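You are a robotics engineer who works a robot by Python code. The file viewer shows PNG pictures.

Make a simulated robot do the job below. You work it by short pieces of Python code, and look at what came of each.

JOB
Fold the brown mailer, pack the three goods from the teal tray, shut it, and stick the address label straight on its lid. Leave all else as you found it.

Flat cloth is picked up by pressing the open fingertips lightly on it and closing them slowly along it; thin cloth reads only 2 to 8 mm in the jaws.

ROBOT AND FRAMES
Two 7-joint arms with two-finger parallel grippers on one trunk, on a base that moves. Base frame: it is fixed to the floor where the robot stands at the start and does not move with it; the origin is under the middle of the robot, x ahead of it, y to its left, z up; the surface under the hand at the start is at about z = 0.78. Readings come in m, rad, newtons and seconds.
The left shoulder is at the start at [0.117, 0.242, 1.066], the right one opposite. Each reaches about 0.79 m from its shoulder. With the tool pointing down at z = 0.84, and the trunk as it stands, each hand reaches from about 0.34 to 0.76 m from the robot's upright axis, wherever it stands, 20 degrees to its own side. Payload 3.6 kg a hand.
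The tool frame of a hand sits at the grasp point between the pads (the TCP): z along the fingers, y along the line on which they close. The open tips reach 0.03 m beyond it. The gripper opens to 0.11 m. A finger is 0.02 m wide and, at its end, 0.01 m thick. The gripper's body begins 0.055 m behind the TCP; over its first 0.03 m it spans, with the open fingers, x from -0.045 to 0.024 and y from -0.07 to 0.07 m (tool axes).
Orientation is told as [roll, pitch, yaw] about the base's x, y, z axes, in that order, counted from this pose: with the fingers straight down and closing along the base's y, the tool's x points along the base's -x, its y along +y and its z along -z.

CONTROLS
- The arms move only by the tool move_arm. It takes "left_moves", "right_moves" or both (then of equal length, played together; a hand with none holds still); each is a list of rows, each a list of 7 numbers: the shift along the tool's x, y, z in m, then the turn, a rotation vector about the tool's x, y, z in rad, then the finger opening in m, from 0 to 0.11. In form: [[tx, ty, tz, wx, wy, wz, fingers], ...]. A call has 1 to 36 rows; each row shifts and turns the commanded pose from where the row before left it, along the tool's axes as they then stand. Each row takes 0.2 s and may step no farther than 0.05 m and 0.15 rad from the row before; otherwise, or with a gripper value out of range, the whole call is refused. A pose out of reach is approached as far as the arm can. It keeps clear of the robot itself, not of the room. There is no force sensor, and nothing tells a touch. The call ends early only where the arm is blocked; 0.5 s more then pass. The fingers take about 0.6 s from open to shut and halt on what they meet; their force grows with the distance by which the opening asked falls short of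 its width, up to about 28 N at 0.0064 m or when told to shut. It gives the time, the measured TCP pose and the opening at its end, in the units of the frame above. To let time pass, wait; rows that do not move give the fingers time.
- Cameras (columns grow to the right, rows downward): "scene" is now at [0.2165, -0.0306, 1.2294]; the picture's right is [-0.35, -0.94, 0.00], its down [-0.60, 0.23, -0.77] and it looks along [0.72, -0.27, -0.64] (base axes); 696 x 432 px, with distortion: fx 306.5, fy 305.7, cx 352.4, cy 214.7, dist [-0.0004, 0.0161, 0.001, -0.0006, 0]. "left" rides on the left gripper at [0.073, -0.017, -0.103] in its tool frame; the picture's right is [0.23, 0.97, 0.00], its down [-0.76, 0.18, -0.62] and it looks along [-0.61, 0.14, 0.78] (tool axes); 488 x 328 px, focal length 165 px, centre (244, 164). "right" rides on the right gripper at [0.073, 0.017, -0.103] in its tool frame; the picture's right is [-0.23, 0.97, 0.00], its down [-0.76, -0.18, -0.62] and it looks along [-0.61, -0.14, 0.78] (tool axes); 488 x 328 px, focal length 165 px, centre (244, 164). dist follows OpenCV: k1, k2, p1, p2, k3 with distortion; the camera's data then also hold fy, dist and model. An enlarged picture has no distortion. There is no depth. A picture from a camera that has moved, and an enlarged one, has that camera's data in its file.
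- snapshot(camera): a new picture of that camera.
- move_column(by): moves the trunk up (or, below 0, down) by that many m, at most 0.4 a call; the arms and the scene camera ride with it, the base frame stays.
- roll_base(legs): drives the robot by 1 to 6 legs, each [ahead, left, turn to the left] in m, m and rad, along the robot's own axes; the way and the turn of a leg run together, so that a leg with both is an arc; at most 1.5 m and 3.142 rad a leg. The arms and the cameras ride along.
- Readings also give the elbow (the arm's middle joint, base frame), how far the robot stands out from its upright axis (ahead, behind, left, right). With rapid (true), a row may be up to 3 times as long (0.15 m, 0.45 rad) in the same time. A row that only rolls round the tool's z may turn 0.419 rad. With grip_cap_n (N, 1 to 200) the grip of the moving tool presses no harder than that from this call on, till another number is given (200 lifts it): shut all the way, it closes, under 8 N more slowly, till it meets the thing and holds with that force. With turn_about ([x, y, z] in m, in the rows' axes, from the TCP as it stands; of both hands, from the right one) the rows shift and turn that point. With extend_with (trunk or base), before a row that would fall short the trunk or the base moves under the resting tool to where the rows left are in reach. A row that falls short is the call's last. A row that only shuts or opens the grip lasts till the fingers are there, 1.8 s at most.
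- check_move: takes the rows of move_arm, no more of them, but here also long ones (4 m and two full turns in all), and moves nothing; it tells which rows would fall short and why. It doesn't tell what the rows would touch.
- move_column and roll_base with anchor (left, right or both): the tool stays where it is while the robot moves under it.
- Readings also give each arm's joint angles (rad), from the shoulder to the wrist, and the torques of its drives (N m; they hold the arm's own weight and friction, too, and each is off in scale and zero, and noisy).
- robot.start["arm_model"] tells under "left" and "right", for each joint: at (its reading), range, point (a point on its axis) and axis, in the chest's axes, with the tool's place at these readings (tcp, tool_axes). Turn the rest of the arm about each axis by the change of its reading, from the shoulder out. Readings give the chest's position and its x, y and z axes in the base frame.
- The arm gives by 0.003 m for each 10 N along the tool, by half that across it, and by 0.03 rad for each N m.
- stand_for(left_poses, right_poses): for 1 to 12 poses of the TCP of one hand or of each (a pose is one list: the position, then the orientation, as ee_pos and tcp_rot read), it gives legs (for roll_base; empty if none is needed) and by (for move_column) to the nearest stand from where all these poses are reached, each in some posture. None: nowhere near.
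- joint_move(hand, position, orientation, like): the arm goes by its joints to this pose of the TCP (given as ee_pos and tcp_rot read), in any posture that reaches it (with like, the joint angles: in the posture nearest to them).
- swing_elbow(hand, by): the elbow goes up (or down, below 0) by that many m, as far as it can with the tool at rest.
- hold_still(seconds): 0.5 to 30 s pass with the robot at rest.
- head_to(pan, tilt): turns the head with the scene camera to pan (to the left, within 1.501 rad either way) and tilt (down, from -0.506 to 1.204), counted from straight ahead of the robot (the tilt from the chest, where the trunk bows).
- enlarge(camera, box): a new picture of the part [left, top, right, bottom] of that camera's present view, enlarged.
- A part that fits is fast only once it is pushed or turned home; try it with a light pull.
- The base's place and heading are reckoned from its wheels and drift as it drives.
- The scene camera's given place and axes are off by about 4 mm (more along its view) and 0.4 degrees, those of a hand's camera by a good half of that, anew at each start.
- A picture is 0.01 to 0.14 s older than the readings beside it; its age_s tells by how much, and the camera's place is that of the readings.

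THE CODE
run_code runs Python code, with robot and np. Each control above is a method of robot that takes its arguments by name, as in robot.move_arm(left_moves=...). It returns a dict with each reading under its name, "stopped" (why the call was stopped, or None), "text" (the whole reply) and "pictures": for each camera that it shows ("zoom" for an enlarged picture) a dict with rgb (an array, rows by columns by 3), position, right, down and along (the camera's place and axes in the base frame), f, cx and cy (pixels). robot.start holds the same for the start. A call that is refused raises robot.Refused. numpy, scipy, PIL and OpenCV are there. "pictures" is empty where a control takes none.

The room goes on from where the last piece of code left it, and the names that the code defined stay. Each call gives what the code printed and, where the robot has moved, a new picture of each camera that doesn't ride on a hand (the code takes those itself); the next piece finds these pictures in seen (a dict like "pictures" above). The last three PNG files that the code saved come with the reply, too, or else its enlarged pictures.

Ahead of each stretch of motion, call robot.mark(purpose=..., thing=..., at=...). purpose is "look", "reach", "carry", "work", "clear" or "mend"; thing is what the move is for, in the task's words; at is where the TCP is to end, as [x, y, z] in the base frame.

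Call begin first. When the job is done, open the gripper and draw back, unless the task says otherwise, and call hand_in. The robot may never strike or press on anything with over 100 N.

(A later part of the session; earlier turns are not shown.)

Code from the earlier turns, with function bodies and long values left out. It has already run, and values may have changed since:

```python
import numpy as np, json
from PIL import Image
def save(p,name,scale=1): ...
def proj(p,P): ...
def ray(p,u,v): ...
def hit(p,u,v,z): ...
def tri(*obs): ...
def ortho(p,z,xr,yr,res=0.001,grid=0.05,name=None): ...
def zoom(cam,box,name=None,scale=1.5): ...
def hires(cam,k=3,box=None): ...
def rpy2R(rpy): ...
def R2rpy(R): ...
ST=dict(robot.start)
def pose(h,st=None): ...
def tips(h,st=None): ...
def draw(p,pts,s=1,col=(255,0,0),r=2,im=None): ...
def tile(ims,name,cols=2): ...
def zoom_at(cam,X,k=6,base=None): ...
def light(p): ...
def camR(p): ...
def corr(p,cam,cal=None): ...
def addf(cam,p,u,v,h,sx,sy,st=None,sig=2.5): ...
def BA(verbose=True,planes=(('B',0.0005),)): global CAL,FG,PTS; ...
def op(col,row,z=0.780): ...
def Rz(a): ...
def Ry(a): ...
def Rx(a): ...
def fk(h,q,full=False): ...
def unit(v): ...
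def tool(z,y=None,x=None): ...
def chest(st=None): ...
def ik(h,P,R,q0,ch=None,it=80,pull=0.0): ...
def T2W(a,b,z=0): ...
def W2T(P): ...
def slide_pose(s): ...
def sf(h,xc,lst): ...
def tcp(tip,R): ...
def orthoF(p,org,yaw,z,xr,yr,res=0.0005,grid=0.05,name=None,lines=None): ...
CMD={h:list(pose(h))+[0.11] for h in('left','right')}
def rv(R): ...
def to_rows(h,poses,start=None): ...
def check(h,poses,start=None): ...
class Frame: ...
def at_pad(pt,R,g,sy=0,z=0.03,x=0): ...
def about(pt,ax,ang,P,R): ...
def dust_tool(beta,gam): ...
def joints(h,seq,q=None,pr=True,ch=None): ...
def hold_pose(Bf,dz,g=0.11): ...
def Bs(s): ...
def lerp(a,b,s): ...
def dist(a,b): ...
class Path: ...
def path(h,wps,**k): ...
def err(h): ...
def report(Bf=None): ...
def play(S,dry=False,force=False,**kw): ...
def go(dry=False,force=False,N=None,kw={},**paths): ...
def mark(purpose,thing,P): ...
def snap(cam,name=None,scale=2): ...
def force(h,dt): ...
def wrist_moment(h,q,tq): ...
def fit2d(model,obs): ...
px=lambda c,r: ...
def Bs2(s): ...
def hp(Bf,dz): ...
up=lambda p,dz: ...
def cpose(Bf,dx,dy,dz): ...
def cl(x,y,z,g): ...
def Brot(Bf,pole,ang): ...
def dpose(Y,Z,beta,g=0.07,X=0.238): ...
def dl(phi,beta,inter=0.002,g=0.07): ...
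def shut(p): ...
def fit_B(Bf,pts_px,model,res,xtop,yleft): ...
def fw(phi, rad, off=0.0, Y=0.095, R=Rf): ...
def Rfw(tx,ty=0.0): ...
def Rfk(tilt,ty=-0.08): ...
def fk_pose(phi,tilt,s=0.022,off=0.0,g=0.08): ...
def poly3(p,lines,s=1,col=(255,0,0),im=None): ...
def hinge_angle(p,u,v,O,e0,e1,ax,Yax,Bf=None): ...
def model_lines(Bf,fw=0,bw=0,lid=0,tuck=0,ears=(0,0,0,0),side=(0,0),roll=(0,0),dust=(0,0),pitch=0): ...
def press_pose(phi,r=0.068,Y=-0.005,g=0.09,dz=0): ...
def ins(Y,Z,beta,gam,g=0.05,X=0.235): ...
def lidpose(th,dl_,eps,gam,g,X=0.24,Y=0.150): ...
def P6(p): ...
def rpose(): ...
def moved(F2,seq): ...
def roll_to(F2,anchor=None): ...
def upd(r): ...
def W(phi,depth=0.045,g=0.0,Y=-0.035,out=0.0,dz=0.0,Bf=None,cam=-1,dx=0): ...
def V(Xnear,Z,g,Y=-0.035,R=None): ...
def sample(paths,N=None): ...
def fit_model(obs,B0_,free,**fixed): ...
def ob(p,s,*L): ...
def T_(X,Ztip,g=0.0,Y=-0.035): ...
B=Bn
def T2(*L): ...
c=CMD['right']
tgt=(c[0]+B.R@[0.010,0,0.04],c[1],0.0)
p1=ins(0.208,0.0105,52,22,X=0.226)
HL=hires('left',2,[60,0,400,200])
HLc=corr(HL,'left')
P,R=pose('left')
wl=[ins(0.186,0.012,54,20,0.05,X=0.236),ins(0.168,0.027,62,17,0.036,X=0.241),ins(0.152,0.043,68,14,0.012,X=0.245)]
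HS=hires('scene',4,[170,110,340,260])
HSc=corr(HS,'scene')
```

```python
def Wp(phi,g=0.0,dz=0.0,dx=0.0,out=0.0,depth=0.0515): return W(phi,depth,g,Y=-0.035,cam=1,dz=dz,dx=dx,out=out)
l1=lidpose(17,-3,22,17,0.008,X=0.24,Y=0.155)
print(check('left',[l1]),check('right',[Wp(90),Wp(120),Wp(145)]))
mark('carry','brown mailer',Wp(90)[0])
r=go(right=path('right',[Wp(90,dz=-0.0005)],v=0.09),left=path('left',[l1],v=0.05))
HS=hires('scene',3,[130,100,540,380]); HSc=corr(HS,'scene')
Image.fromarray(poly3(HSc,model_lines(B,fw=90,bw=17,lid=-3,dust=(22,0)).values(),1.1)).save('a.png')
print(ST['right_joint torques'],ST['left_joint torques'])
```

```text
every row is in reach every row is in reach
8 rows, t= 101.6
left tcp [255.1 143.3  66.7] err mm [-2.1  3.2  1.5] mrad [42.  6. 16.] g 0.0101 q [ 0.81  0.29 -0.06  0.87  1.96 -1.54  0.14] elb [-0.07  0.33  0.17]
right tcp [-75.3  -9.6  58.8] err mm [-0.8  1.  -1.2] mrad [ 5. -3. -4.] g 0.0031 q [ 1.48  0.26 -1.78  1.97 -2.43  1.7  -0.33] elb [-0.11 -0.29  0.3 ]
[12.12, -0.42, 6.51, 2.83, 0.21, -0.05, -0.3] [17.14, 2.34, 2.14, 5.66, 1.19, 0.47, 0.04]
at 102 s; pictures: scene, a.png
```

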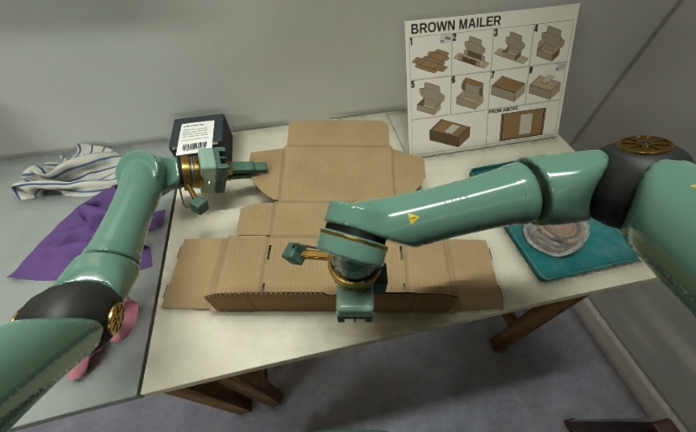

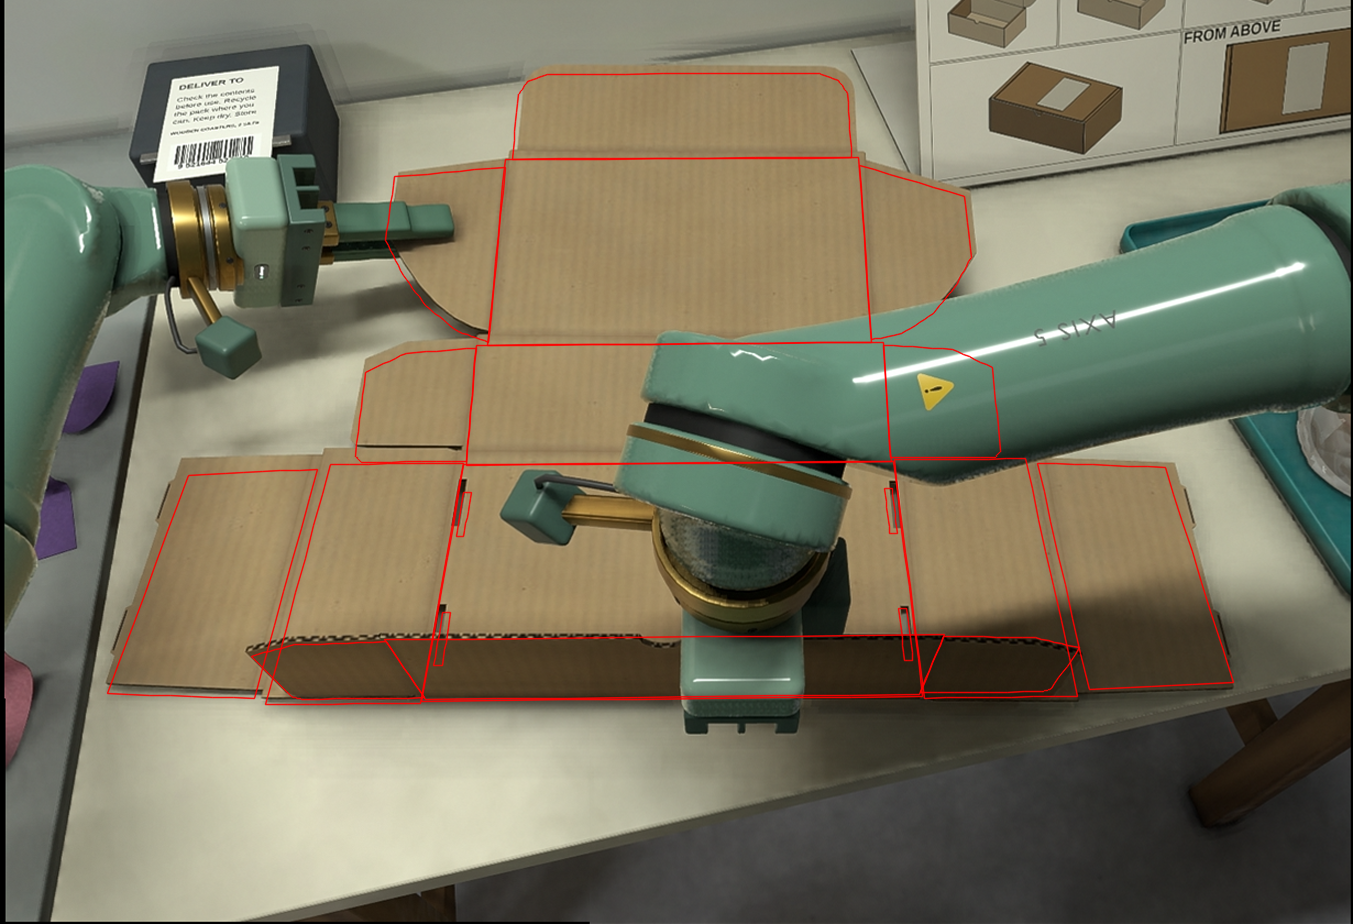

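```python
def resync(h,bias=(0,0,0)):
    P,R=pose(h); CMD[h]=[P-np.array(bias),R,CMD[h][2]]
resync('left',(0,0,0.001))
wr=[Wp(ph,dz=0.0005) for ph in(100,112,124,135,146)]
mark('work','brown mailer',wr[-1][0])
r=go(right=path('right',wr,v=0.08,w=0.6,blend=0.005))
print(ST['right_joint torques'],ST['left_joint torques'])
HS=hires('scene',3,[130,100,540,380]); HSc=corr(HS,'scene')
Image.fromarray(poly3(HSc,model_lines(B,fw=146,bw=17,lid=-3,dust=(22,0)).values(),1.1)).save('a.png')
```

```text
10 rows, t= 104.0
left tcp [254.9 143.1  66.9] err mm [-0.2 -0.1  1.2] mrad [ 3. -2.  4.] g 0.0106 q [ 0.81  0.29 -0.06  0.87  1.96 -1.54  0.14] elb [-0.07  0.33  0.16]
right tcp [-23.3 -19.1  37.5] err mm [3.2 1.3 2.5] mrad [ -5. -30.   4.] g 0.0032 q [ 1.39 -0.11 -1.92  0.69 -1.7   2.26 -1.62] elb [-0.1  -0.18  0.28]
[13.12, -1.19, 2.91, -0.39, 0.06, 0.1, -0.03] [15.75, 1.66, 1.91, 6.25, 1.24, 0.3, 0.12]
at 105 s; pictures: scene, a.png
```

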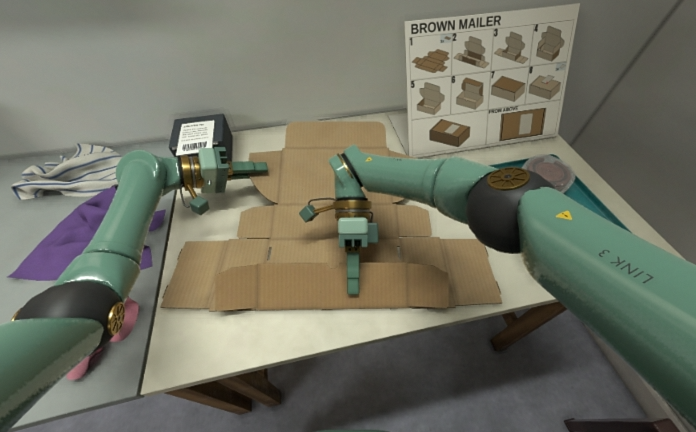

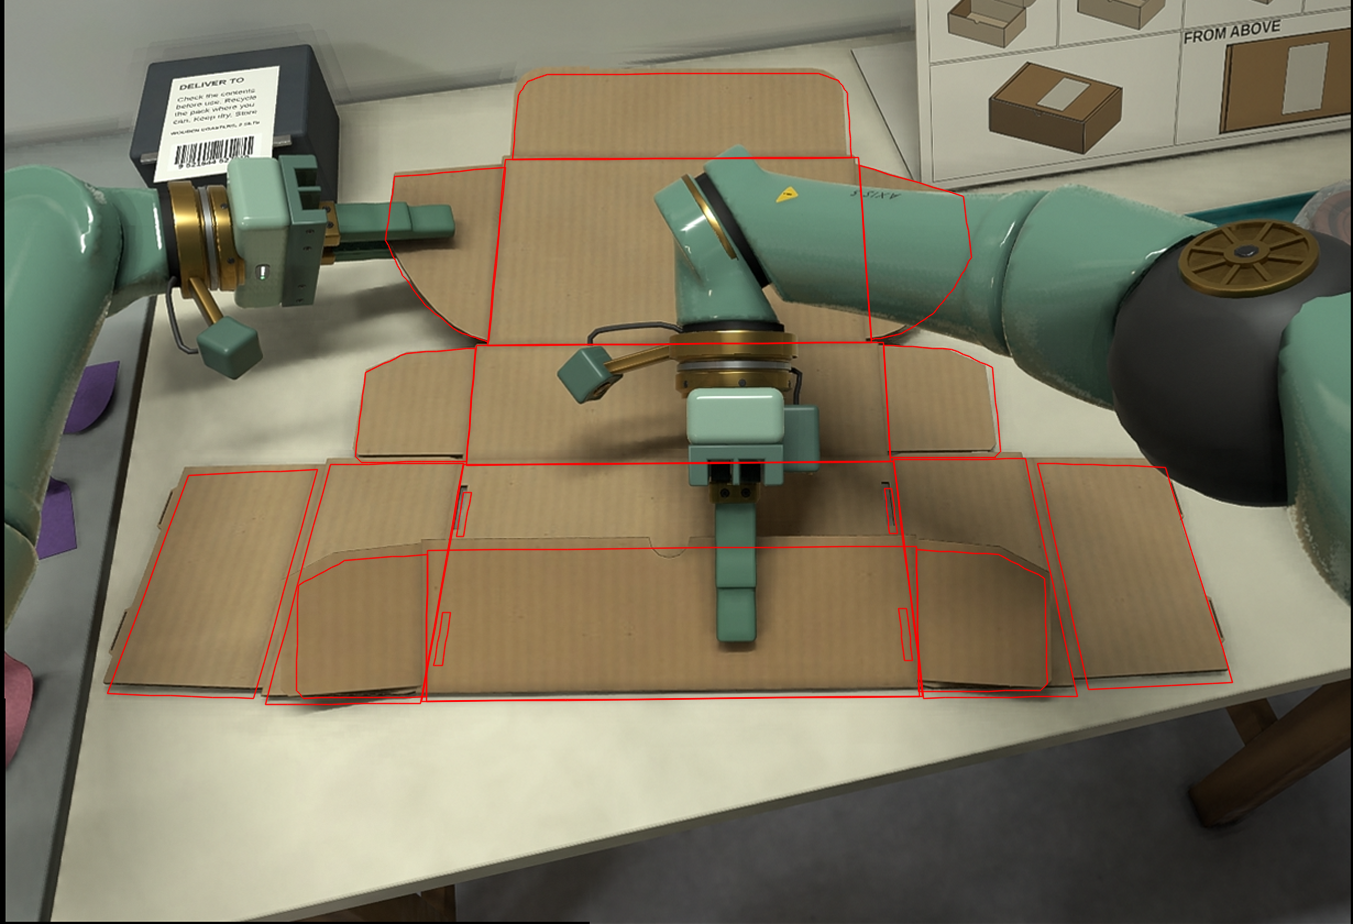

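```python
wr=[Wp(ph,dz=0.001) for ph in(135,122,108)]+[Wp(98,0.008,dz=0.001),Wp(90,0.024,dz=0.001)]
mark('work','brown mailer',wr[-1][0])
r=go(right=path('right',wr,v=0.08,w=0.65,blend=0.005))
print(ST['right_joint torques'],ST['left_joint torques'])
HS=hires('scene',3,[130,100,540,380]); HSc=corr(HS,'scene')
Image.fromarray(poly3(HSc,model_lines(B,fw=90,bw=17,lid=-3,dust=(22,0)).values(),1.1)).save('a.png')
snap('right','b.png')
```

```text
9 rows, t= 108.3
left tcp [254.8 143.9  66.2] err mm [-0.3  0.7  0.5] mrad [ 0. -1.  2.] g 0.0098 q [ 0.81  0.29 -0.08  0.87  1.97 -1.52  0.14] elb [-0.07  0.34  0.17]
right tcp [-74.5 -10.6  60.8] err mm [-0.  -0.  -0.7] mrad [ 7.  1. -7.] g 0.0244 q [ 1.5   0.25 -1.8   1.97 -2.4   1.67 -0.31] elb [-0.11 -0.29  0.31]
[13.13, -0.51, 6.99, 1.72, -0.14, -0.23, 0.01] [16.32, 3.1, 2.12, 5.35, 0.97, 0.36, 0.03]
at 108 s; pictures: scene, a.png, b.png
```

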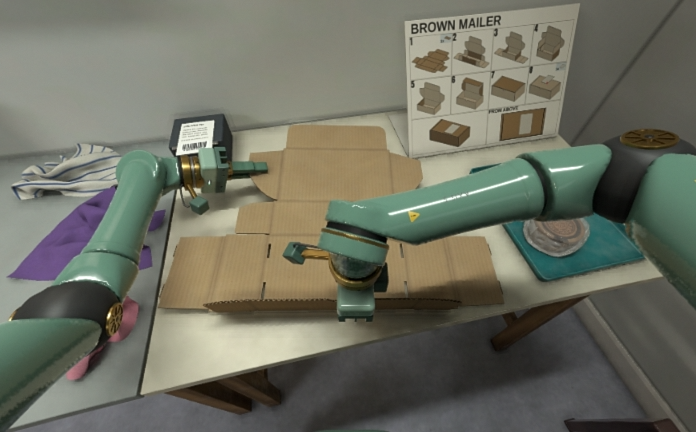

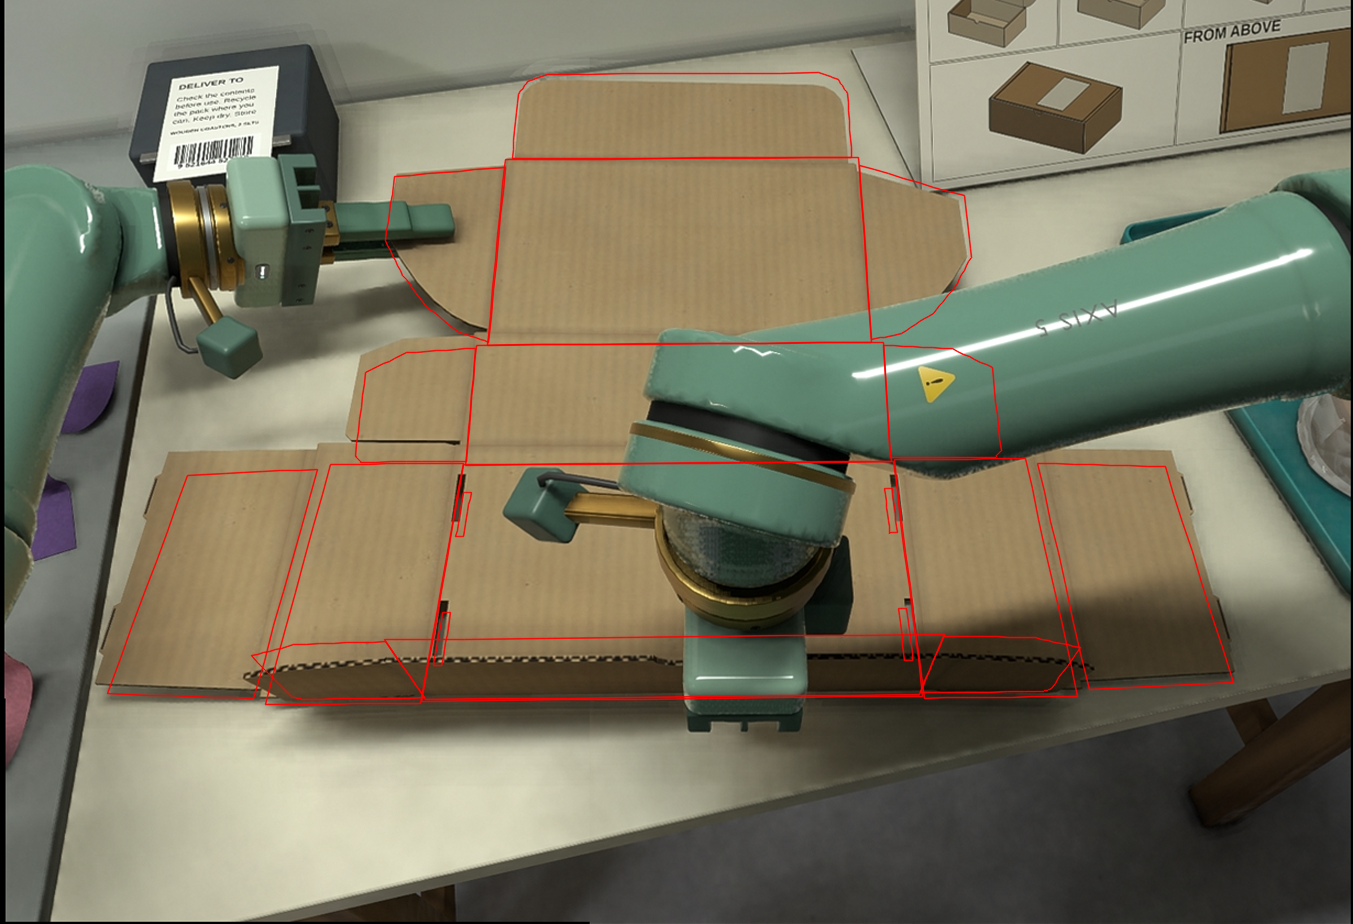

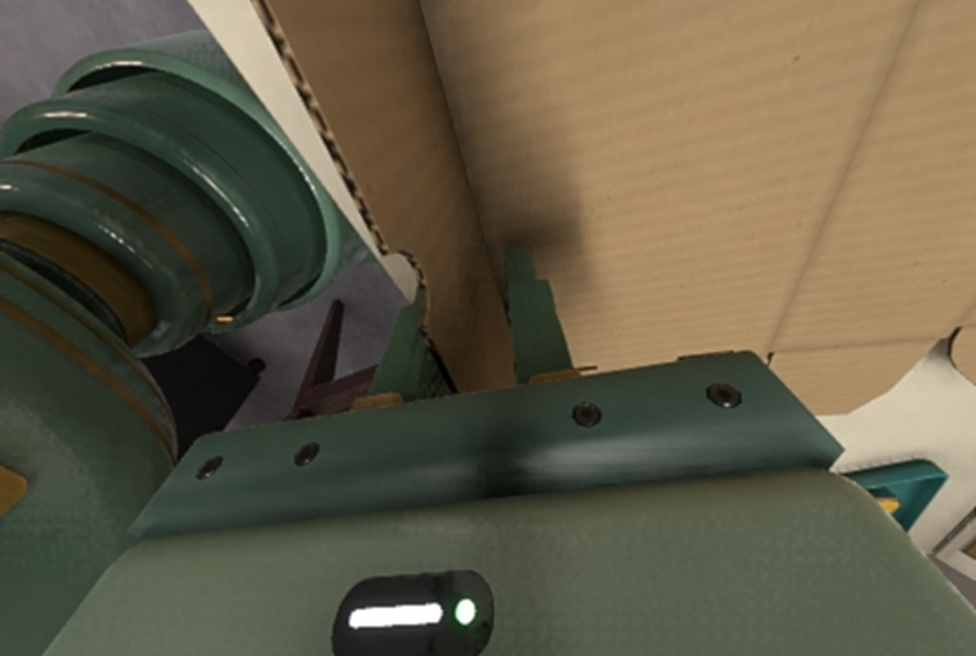

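```python
Rhold=W(93,cam=1)[1]
def Hd(Xfar,Z,g,Y=-0.035,R=None):
    R=Rhold if R is None else R
    return (at_pad(B.p([Xfar,Y,Z]),B.R@B.R.T@R,g,1),R,g)
wr=[Hd(-0.025,0.026,0.075),Hd(-0.003,0.014,0.104),Hd(-0.003,-0.0045,0.104)]
mark('work','brown mailer',wr[-1][0])
r=go(right=path('right',wr,v=[0.06,0.05,0.04],blend=0.006))
report(B); print(ST['right_joint torques'],ST['left_joint torques'])
HS=hires('scene',3,[130,100,540,380]); HSc=corr(HS,'scene')
Image.fromarray(poly3(HSc,model_lines(B,fw=80,bw=17,lid=-3,dust=(22,0)).values(),1.1)).save('a.png')
snap('right','b.png')
```

```text
7 rows, t= 110.2
left tcp [253.9 142.4  66.4] err mm [-1.2 -0.9  0.7] mrad [ 2. -1.  2.] g 0.0104 q [ 0.81  0.29 -0.08  0.87  1.97 -1.52  0.13] elb [-0.07  0.34  0.17]
right tcp [-53.7 -15.6  33.7] err mm [ 0.  -0.7  5.5] mrad [ -4. -24.  -4.] g 0.104 q [ 1.45  0.24 -1.81  1.83 -2.37  1.61 -0.4 ] elb [-0.11 -0.29  0.29]
left tcp [216.4 180.9  66.4] err mm [-1.  -1.1  0.7] mrad [ 2. -0.  2.] g 0.0104 q [ 0.81  0.29 -0.08  0.87  1.97 -1.52  0.13] elb [-0.14  0.31  0.17]
right tcp [-53.2 -35.7  33.7] err mm [ 0.2 -0.7  5.5] mrad [  1. -24.  -4.] g 0.104 q [ 1.45  0.24 -1.81  1.83 -2.37  1.61 -0.4 ] elb [-0.05 -0.32  0.29]
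[9.0, -1.07, 3.1, 1.38, 0.17, -0.71, -0.1] [16.58, 3.32, 2.37, 6.43, 1.42, 0.54, 0.11]
at 110 s; pictures: scene, a.png, b.png
```

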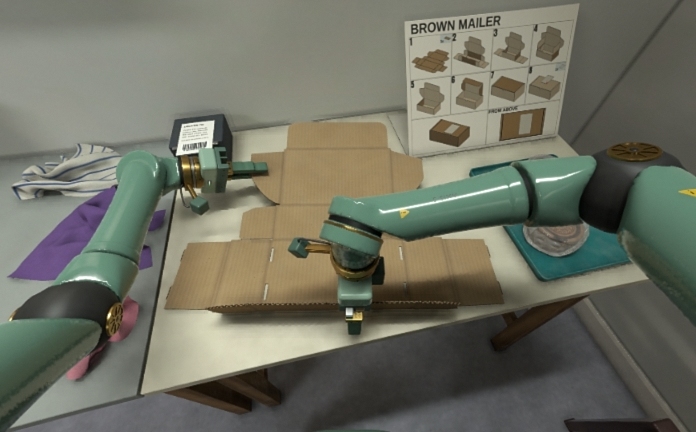

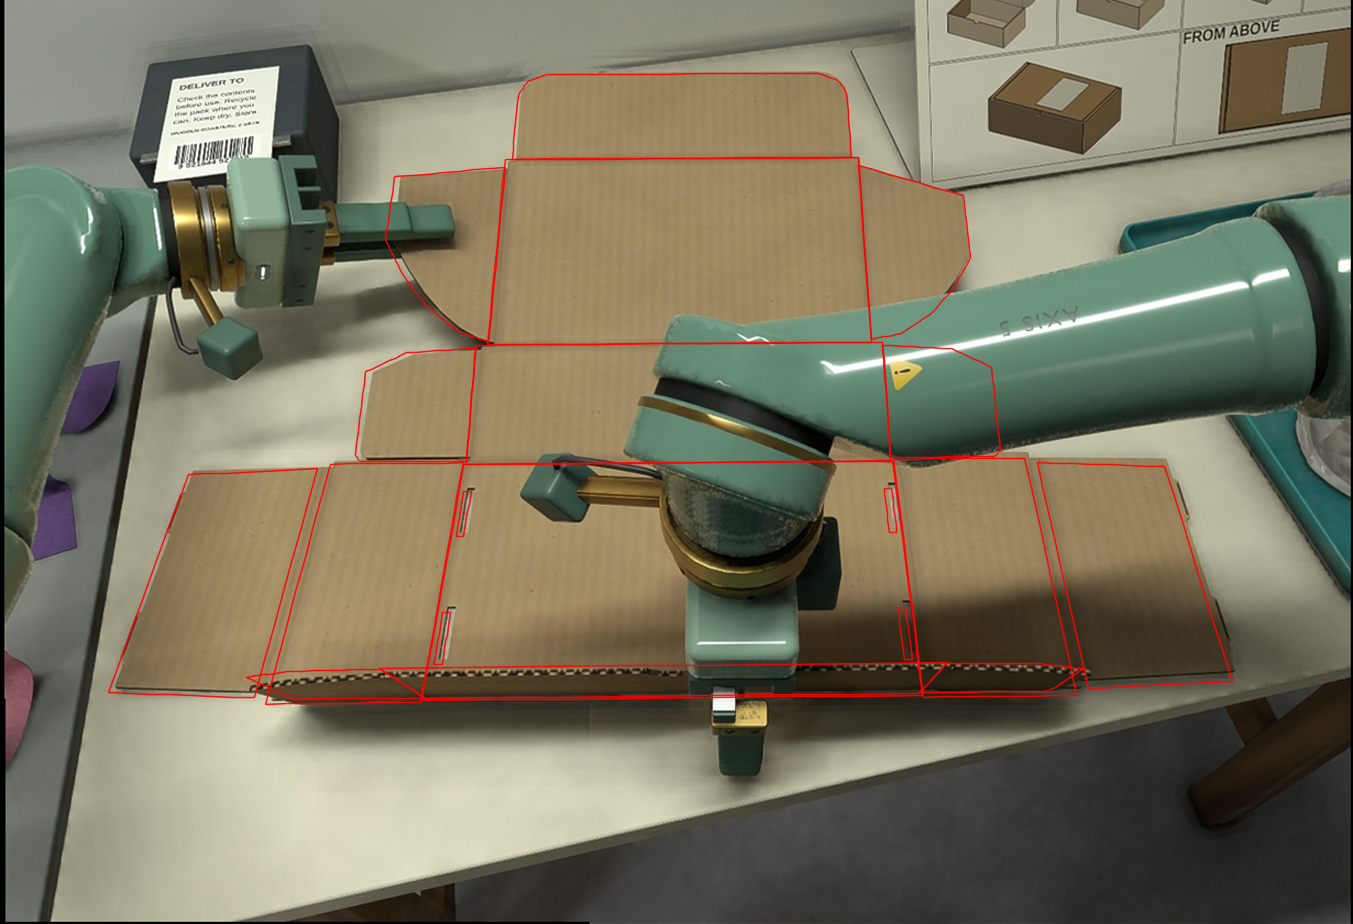

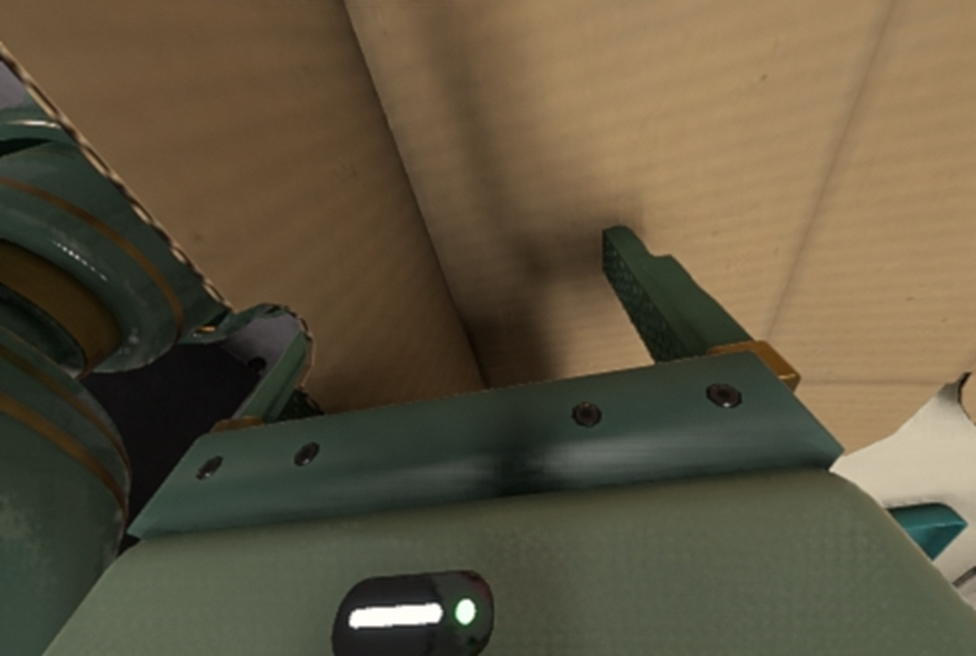

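```python
Bn,kw=fit_model(ob(HSc,1.1,('inL',1,116,687),('inL',2,192,472),('inR',1,1234,674),('inR',2,1167,460),('outL',2,335,463),('outR',2,1027,454),('eFL',3,252,688),('eFR',3,1088,671),('eBL',3,368,372),('lid',1,511,157),('lid',2,863,156),('dR',5,966,194)),B,{'fw':78,'bw':17,'lid':0})
B=Bn
P,R=pose('left'); print('left tip',B.inv(P+0.03*R[:,2]), np.round(B.R.T@R,2))
Ls=[lidpose(th,dl_,ep,ga,0.008,X=0.24,Y=0.157) for th,dl_,ep,ga in((30,2,20,15),(50,5,18,10),(70,7,15,4),(88,8,12,-3))]
print(check('left',Ls)); joints('left',Ls+[lidpose(110,10,5,-3,0),lidpose(135,10,-8,-3,0)])
```

```text
shift mm/deg [ 2.6 -3.   0.2] {'fw': np.float64(74.9), 'bw': np.float64(15.5), 'lid': np.float64(-1.2)} res mm [-0.9, 1.4, 0.9, -0.1, 1.0, 0.2, -0.0, 0.9, 0.1, -1.5, 0.5, -0.4, -0.5, -1.8, 1.2, 1.4, 1.9, -1.5, -2.0, 0.8, -2.0, -0.5, -0.7, -0.4]
left tip [0.22572465 0.15715511 0.05682393] [[-0.9   0.21  0.38]
 [-0.27  0.42 -0.87]
 [-0.34 -0.89 -0.32]]
every row is in reach
[ 0.73  0.25  0.07  1.01  2.07 -1.61 -0.09] 0.0 elbow [-0.09   0.329  0.149]
[ 0.6   0.22  0.18  1.26  2.18 -1.75 -0.28] 0.0 elbow [-0.121  0.329  0.126]
[ 0.5   0.2   0.26  1.47  2.3  -1.91 -0.46] 0.0001 elbow [-0.151  0.331  0.109]
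[ 0.38  0.21  0.29  1.67  2.37 -2.01 -0.64] 0.0 elbow [-0.183  0.341  0.097]
[ 0.25  0.22  0.29  1.75  2.53 -2.11 -1.05] 0.0 elbow [-0.221  0.352  0.088]
[ 0.14  0.3   0.23  1.8   2.58 -2.23 -1.49] 0.0001 elbow [-0.246  0.382  0.091]
at 110 s; pictures: scene
```

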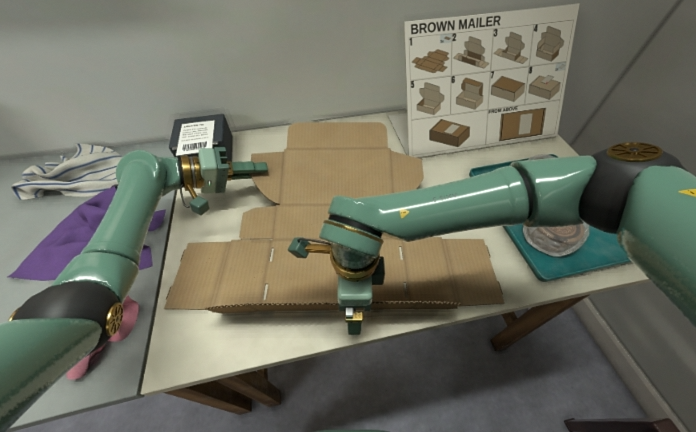

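```python
def LP(th,dl_,ep,ga,g): return lidpose(th,dl_,ep,ga,g,X=0.237,Y=0.157)
wl=[LP(28,3,19,15,0.006),LP(42,6,18,12,0.005),LP(55,8,17,9,0.005)]
mark('work','brown mailer',wl[-1][0])
r=go(left=path('left',wl,v=0.09,blend=0.01))
report(B); print(ST['right_joint torques'],ST['left_joint torques'])
HS=hires('scene',3,[130,40,540,380]); HSc=corr(HS,'scene')
Image.fromarray(poly3(HSc,model_lines(B,fw=75,bw=55,lid=8,dust=(17,0)).values(),1.0)).save('a.png')
```

```text
8 rows, t= 112.4
left tcp [179.5 158.1 144.4] err mm [-1.2  0.2 -0.2] mrad [-1. -4.  5.] g 0.0056 q [ 0.54  0.26  0.14  1.34  2.26 -1.7  -0.42] elb [-0.14  0.34  0.12]
right tcp [-52.5 -15.8  33.6] err mm [ 1.3 -0.9  5.4] mrad [ -3. -26.  -9.] g 0.104 q [ 1.46  0.24 -1.81  1.83 -2.37  1.61 -0.39] elb [-0.11 -0.29  0.29]
left tcp [138.3 183.8 144.4] err mm [-1.2 -0.1 -0.2] mrad [-0. -4.  5.] g 0.0056 q [ 0.54  0.26  0.14  1.34  2.26 -1.7  -0.42] elb [-0.21  0.3   0.12]
right tcp [-54.6 -32.5  33.6] err mm [ 1.4 -0.6  5.4] mrad [  2. -26.  -9.] g 0.104 q [ 1.46  0.24 -1.81  1.83 -2.37  1.61 -0.39] elb [-0.06 -0.31  0.29]
[8.19, -1.31, 3.92, 2.18, 0.45, -0.74, -0.26] [12.28, 3.93, 1.29, 5.62, 1.21, 0.2, 0.08]
at 112 s; pictures: scene, a.png
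```

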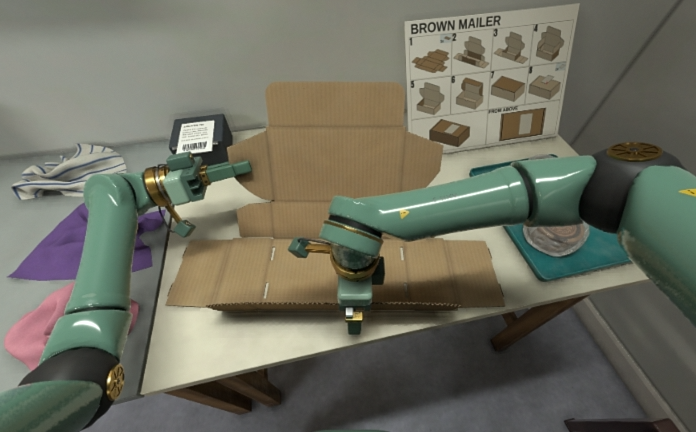

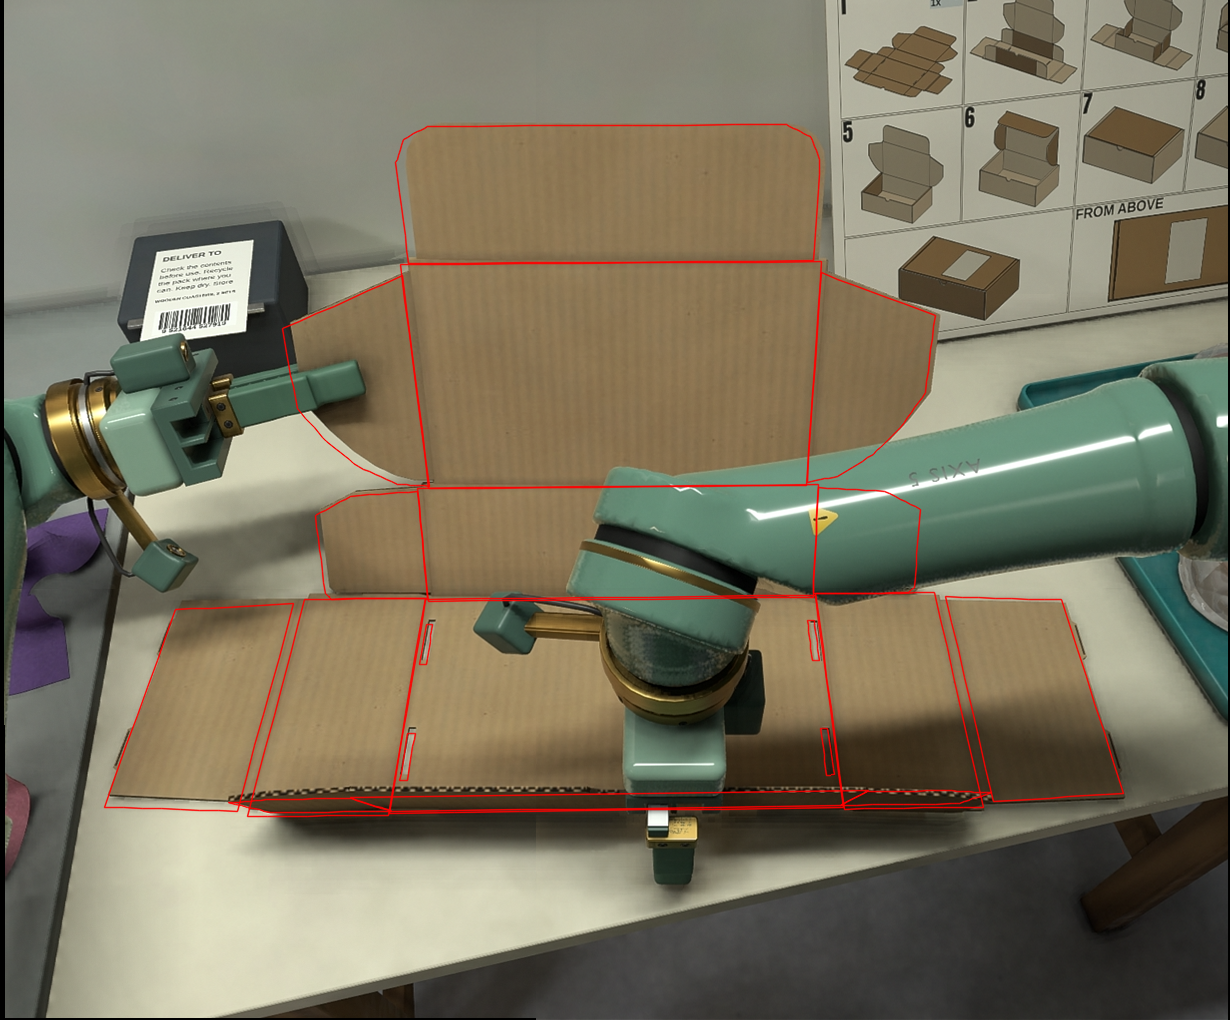

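```python
mark('work','brown mailer',CMD['left'][0])
r=upd(robot.swing_elbow(hand='left',by=0.08)); print(r['stopped']); report(B)
wl=[LP(68,8,15,5,0.005),LP(80,8,13,0,0.005),LP(90,8,11,-4,0.005)]
mark('work','brown mailer',wl[-1][0])
r=go(left=path('left',wl,v=0.09,blend=0.01))
report(B); print(ST['right_joint torques'],ST['left_joint torques'])
HS=hires('scene',3,[130,20,540,380]); HSc=corr(HS,'scene')
Image.fromarray(poly3(HSc,model_lines(B,fw=75,bw=90,lid=8,dust=(11,0)).values(),1.0)).save('a.png')
snap('left','b.png')
```

```text
None
left tcp [138.2 183.3 144.6] err mm [-1.3 -0.6 -0. ] mrad [-1. -3.  7.] g 0.0054 q [ 0.66  0.73 -0.6   1.34  2.81 -1.14 -0.93] elb [-0.21  0.42  0.19]
right tcp [-54.7 -32.6  33.7] err mm [ 1.3 -0.7  5.5] mrad [  2. -26.  -7.] g 0.104 q [ 1.45  0.24 -1.81  1.83 -2.37  1.61 -0.4 ] elb [-0.06 -0.31  0.3 ]
7 rows, t= 115.5
left tcp [ 92.9 177.2 163.2] err mm [-1.3 -0.  -0.4] mrad [ 1. -7.  7.] g 0.0055 q [ 0.33  0.71 -0.19  1.69  2.57 -1.35 -1.17] elb [-0.18  0.47  0.16]
right tcp [-52.7 -15.6  33.7] err mm [ 1.  -0.7  5.5] mrad [ -3. -26.  -7.] g 0.104 q [ 1.46  0.24 -1.81  1.83 -2.37  1.61 -0.4 ] elb [-0.11 -0.29  0.29]
left tcp [ 49.6 185.5 163.2] err mm [-1.3 -0.3 -0.4] mrad [ 2. -7.  7.] g 0.0055 q [ 0.33  0.71 -0.19  1.69  2.57 -1.35 -1.17] elb [-0.27  0.42  0.16]
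right tcp [-54.9 -32.4  33.7] err mm [ 1.2 -0.5  5.5] mrad [  2. -26.  -7.] g 0.104 q [ 1.46  0.24 -1.81  1.83 -2.37  1.61 -0.4 ] elb [-0.05 -0.31  0.29]
[8.56, -0.73, 3.61, 1.89, 0.44, -0.76, -0.17] [9.66, 6.74, 4.45, 4.96, 1.08, 0.16, 0.06]
at 115 s; pictures: scene, a.png, b.png
```

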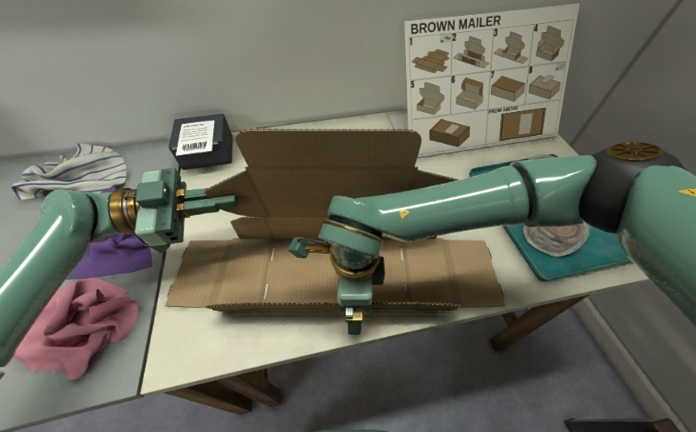

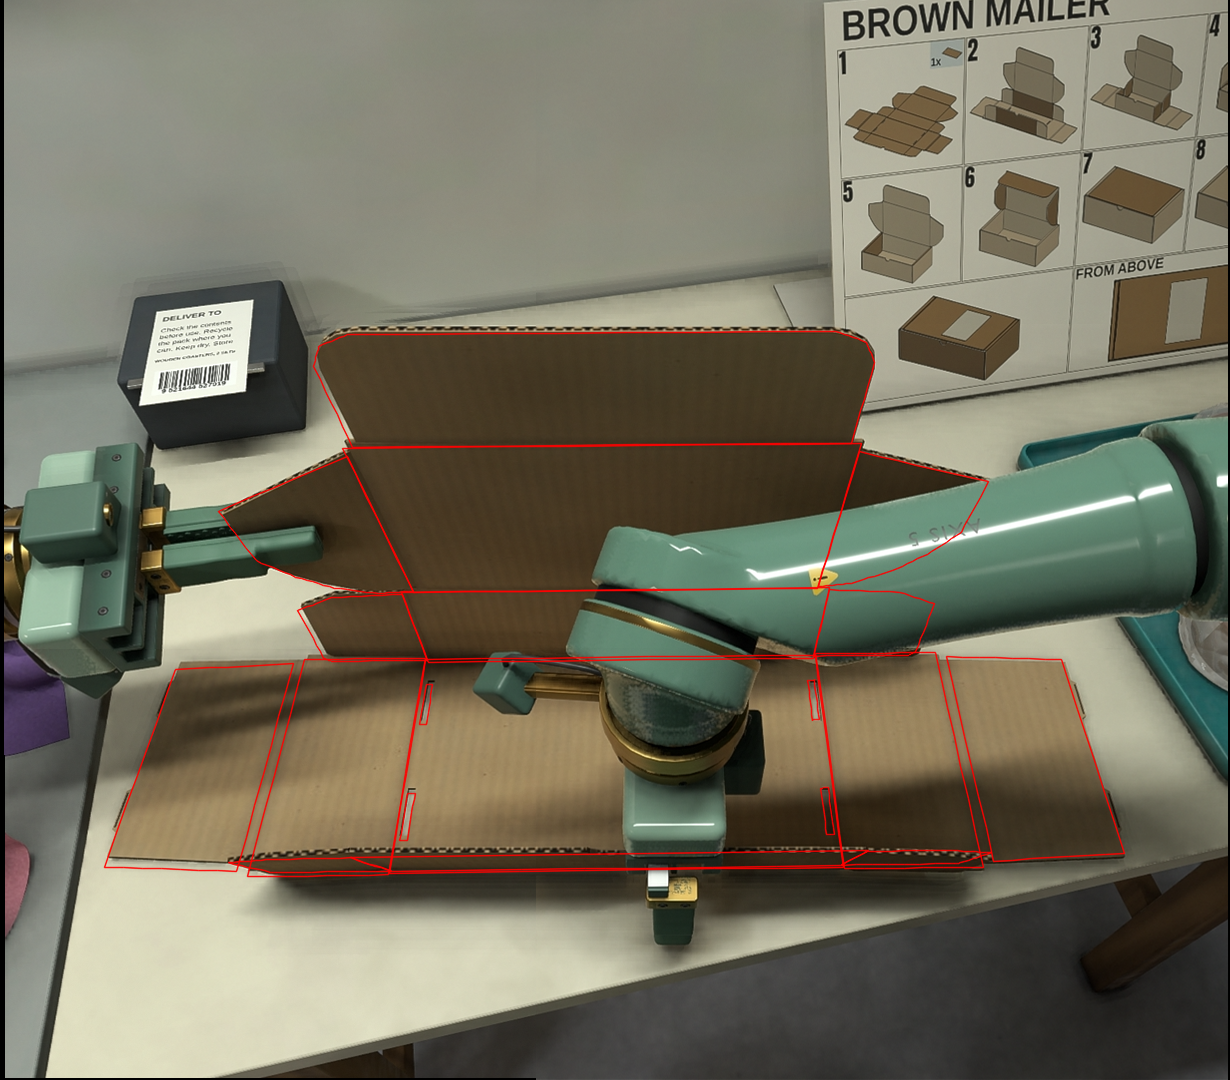

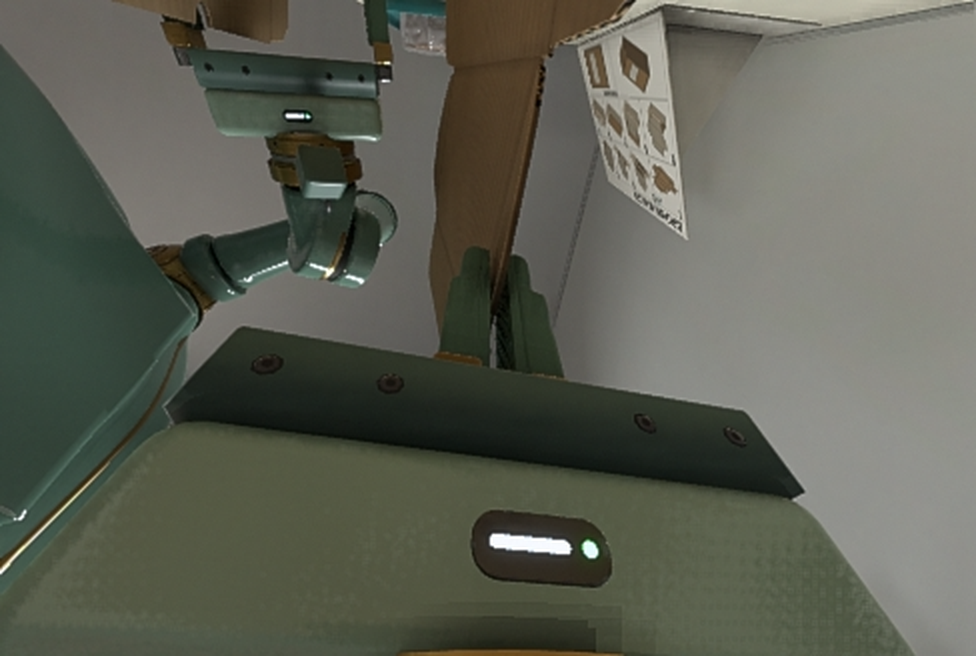

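```python
def LPd(th,dl_,ep,ga,g,dz=0): return up(LP(th,dl_,ep,ga,g),dz)
wl=[LPd(95,5,10,-5,0.002),LPd(102,2,8,-5,0.0)]
rest=[LPd(102,2,8,-5,0,-0.002)]+[LPd(th,dl_,ep,-5,0,dz) for th,dl_,ep,dz in((112,3,5,-0.002),(125,3,0,-0.002),(138,2,-6,-0.001),(150,1,-12,0))]
print(check('left',wl+rest)); joints('left',wl+rest)
for p in rest: 
    pts=[p[0]+p[1]@np.array(v) for v in ((0.024,0.06,-0.055),(0.024,-0.06,-0.055),(0.095,-0.037,-0.103),(0.095,0.003,-0.103),(0,0,-0.19))]; print(np.round([B.inv(x)[2] for x in pts],3),np.round(B.inv(p[0]),3))
mark('work','brown mailer',wl[-1][0])
r=go(left=path('left',wl,v=0.06,blend=0.005))
c=CMD['right']
wr=[(c[0]+B.R@[-0.008,0,0.03],c[1],0.09),T_(-0.085,0.10,0.06,Y=-0.12),T_(-0.085,0.11,0.05,Y=-0.31)]
S=sample({'right':Path(CMD['right'],wr,v=[0.08,0.18,0.22],blend=[0.01,0.04])})
N=len(S['right'])
pre=sample({'left':path('left',[rest[0]],v=0.02)},N=1)['left']
r=play({'left':pre})
mark('clear','brown mailer',wr[-1][0])
r=play(S)
report(B)
HS=hires('scene',3,[130,20,540,380]); HSc=corr(HS,'scene')
Image.fromarray(poly3(HSc,model_lines(B,fw=75,bw=102,lid=2,dust=(8,0)).values(),1.0)).save('a.png')
```

```text
every row is in reach
[ 0.32  0.71 -0.18  1.7   2.58 -1.38 -1.18] 0.0001 elbow [-0.182  0.472  0.156]
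[ 0.28  0.69 -0.14  1.72  2.59 -1.44 -1.23] 0.0 elbow [-0.191  0.47   0.15 ]
[ 0.28  0.69 -0.14  1.71  2.59 -1.44 -1.23] 0.0 elbow [-0.191  0.469  0.15 ]
[ 0.2   0.65 -0.06  1.75  2.59 -1.54 -1.39] 0.0 elbow [-0.212  0.464  0.139]
[ 0.14  0.61 -0.01  1.77  2.6  -1.67 -1.59] 0.0 elbow [-0.229  0.46   0.132]
[ 0.09  0.62 -0.01  1.8   2.57 -1.73 -1.79] 0.0001 elbow [-0.241  0.464  0.132]
[ 0.04  0.62 -0.    1.84  2.49 -1.75 -1.98] 0.0001 elbow [-0.252  0.468  0.133]
[0.152 0.123 0.063 0.072 0.168] [0.029 0.186 0.158]
[0.154 0.104 0.051 0.068 0.157] [0.004 0.187 0.149]
[0.154 0.08  0.042 0.066 0.145] [-0.024  0.187  0.132]
[0.152 0.06  0.039 0.07  0.14 ] [-0.046  0.187  0.114]
[0.147 0.044 0.041 0.075 0.137] [-0.063  0.186  0.094]
4 rows, t= 116.7
left tcp [ 73.6 184.3 160.1] err mm [ 0.9  2.1 -0.1] mrad [-5. -5. 10.] g 0.0024 q [ 0.27  0.71 -0.15  1.73  2.59 -1.4  -1.26] elb [-0.19  0.48  0.16]
right tcp [-53.8 -15.9  33.9] err mm [-0.  -1.   5.7] mrad [ -5. -22.  -3.] g 0.104 q [ 1.46  0.24 -1.81  1.83 -2.37  1.61 -0.4 ] elb [-0.11 -0.29  0.29]
1 rows, t= 117.1
left tcp [ 71.1 184.1 160.1] err mm [-1.6  2.   1.9] mrad [-6. -5.  7.] g 0.0024 q [ 0.27  0.71 -0.15  1.73  2.6  -1.4  -1.26] elb [-0.19  0.48  0.16]
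right tcp [-53.8 -15.8  33.8] err mm [-0.  -0.9  5.6] mrad [ -5. -22.  -3.] g 0.104 q [ 1.46  0.24 -1.81  1.83 -2.37  1.61 -0.4 ] elb [-0.11 -0.29  0.29]
11 rows, t= 119.8
left tcp [ 72.  181.2 159.4] err mm [-0.6 -1.   1.2] mrad [-4. -7.  8.] g 0.0024 q [ 0.27  0.71 -0.15  1.73  2.59 -1.4  -1.26] elb [-0.19  0.47  0.15]
right tcp [-139.3 -282.3  140.1] err mm [-2.  -0.6  0.1] mrad [ 2. -4.  1.] g 0.0508 q [ 1.76  1.27 -1.84  2.39 -2.25  1.68 -0.95] elb [-0.33 -0.49  0.39]
left tcp [ 28.4 185.2 159.4] err mm [-0.4 -1.1  1.2] mrad [-3. -8.  8.] g 0.0024 q [ 0.27  0.71 -0.15  1.73  2.59 -1.4  -1.26] elb [-0.29  0.42  0.15]
right tcp [ -86.9 -311.   140.1] err mm [-1.9 -1.   0.1] mrad [ 3. -3.  1.] g 0.0508 q [ 1.76  1.27 -1.84  2.39 -2.25  1.68 -0.95] elb [-0.24 -0.55  0.39]
at 120 s; pictures: scene, a.png
```

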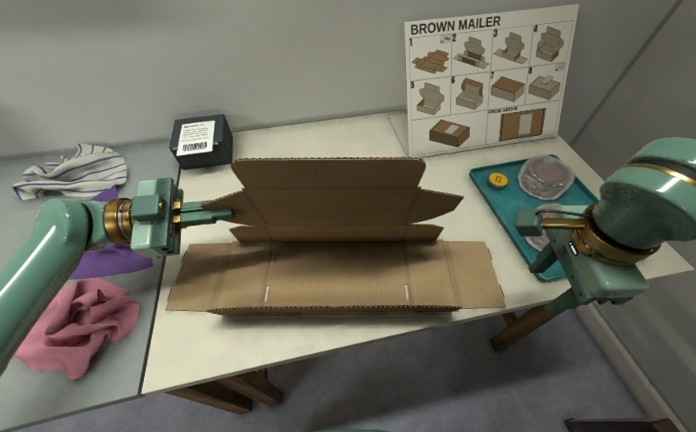

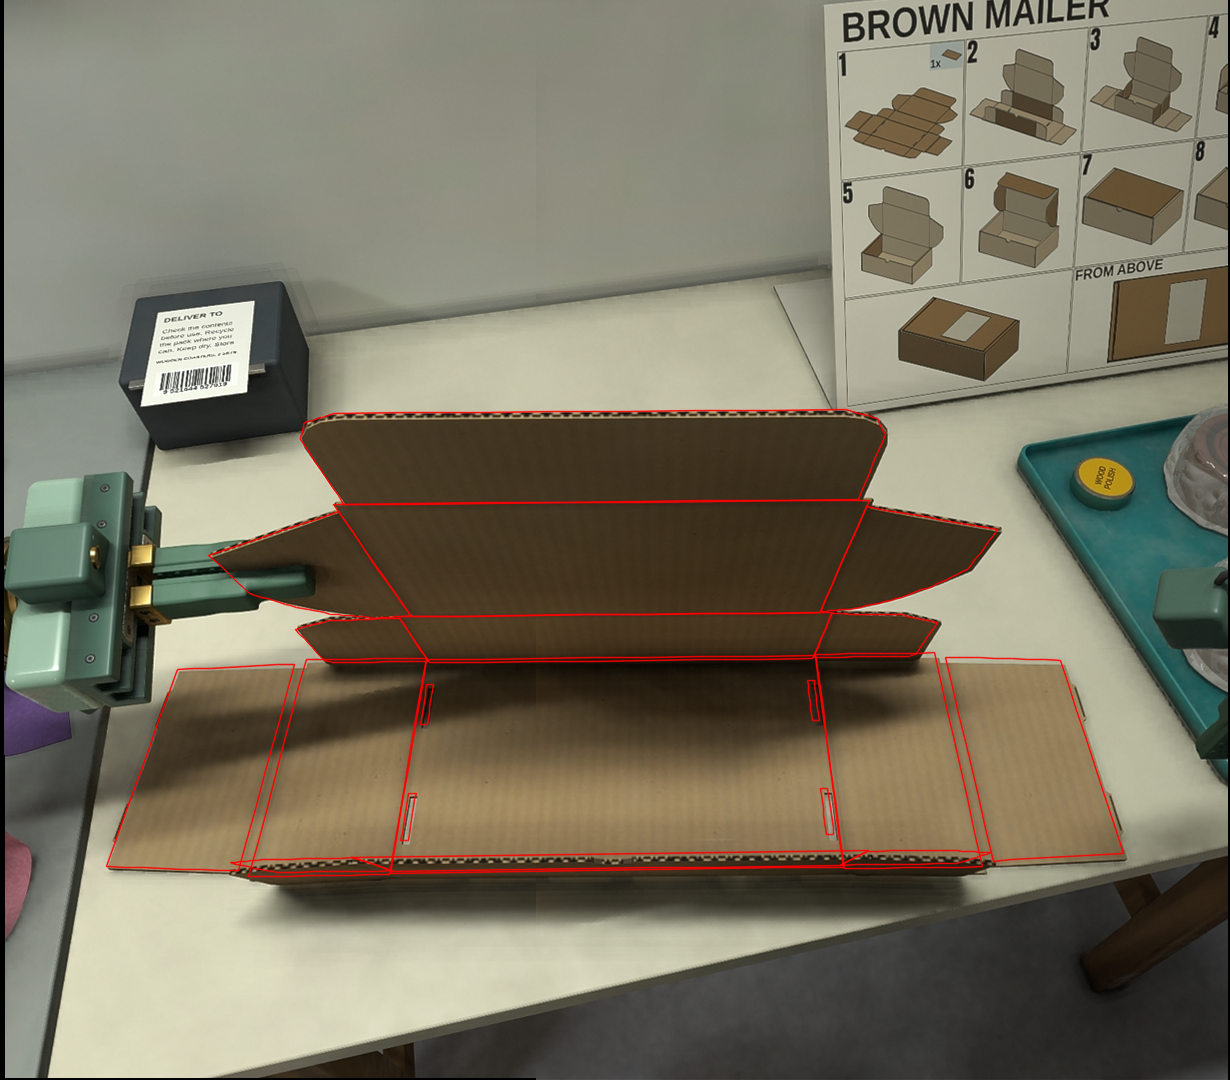

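```python
wl=[LPd(th,dl_,ep,-5,0,dz) for th,dl_,ep,dz in((112,2,5,-0.002),(125,1,0,-0.002),(138,0,-5,-0.002),(148,-1,-9,-0.002),(155,-3,-11,-0.001))]
mark('work','brown mailer',wl[-1][0])
r=go(left=path('left',wl,v=0.09,blend=0.01))
report(B); print(ST['left_joint torques'])
HS=hires('scene',3,[130,150,540,432]); HSc=corr(HS,'scene')
Image.fromarray(poly3(HSc,model_lines(B,fw=75,bw=155,lid=-3,dust=(-11,0)).values(),1.1)).save('a.png')
snap('left','b.png'); snap('right','c.png')
```

```text
9 rows, t= 122.0
left tcp [-22.  200.7  88.6] err mm [-0.1  0.   3.8] mrad [-32. -24.  18.] g 0.0047 q [-0.    0.56  0.05  1.83  2.49 -1.77 -2.04] elb [-0.27  0.46  0.12]
right tcp [-139.2 -282.4  140. ] err mm [-1.9 -0.7  0. ] mrad [-2. -3. -1.] g 0.0508 q [ 1.76  1.27 -1.84  2.39 -2.25  1.68 -0.95] elb [-0.33 -0.49  0.38]
left tcp [-67.7 185.7  88.6] err mm [-0.1 -0.   3.8] mrad [-26. -30.  18.] g 0.0047 q [-0.    0.56  0.05  1.83  2.49 -1.77 -2.04] elb [-0.36  0.39  0.12]
right tcp [ -86.7 -311.   140. ] err mm [-1.7 -1.   0. ] mrad [-1. -3. -1.] g 0.0508 q [ 1.76  1.27 -1.84  2.39 -2.25  1.68 -0.95] elb [-0.24 -0.55  0.38]
[1.24, 7.65, 0.81, 1.84, -1.99, -1.4, 0.63]
at 124 s; pictures: scene, a.png, b.png, c.png
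```

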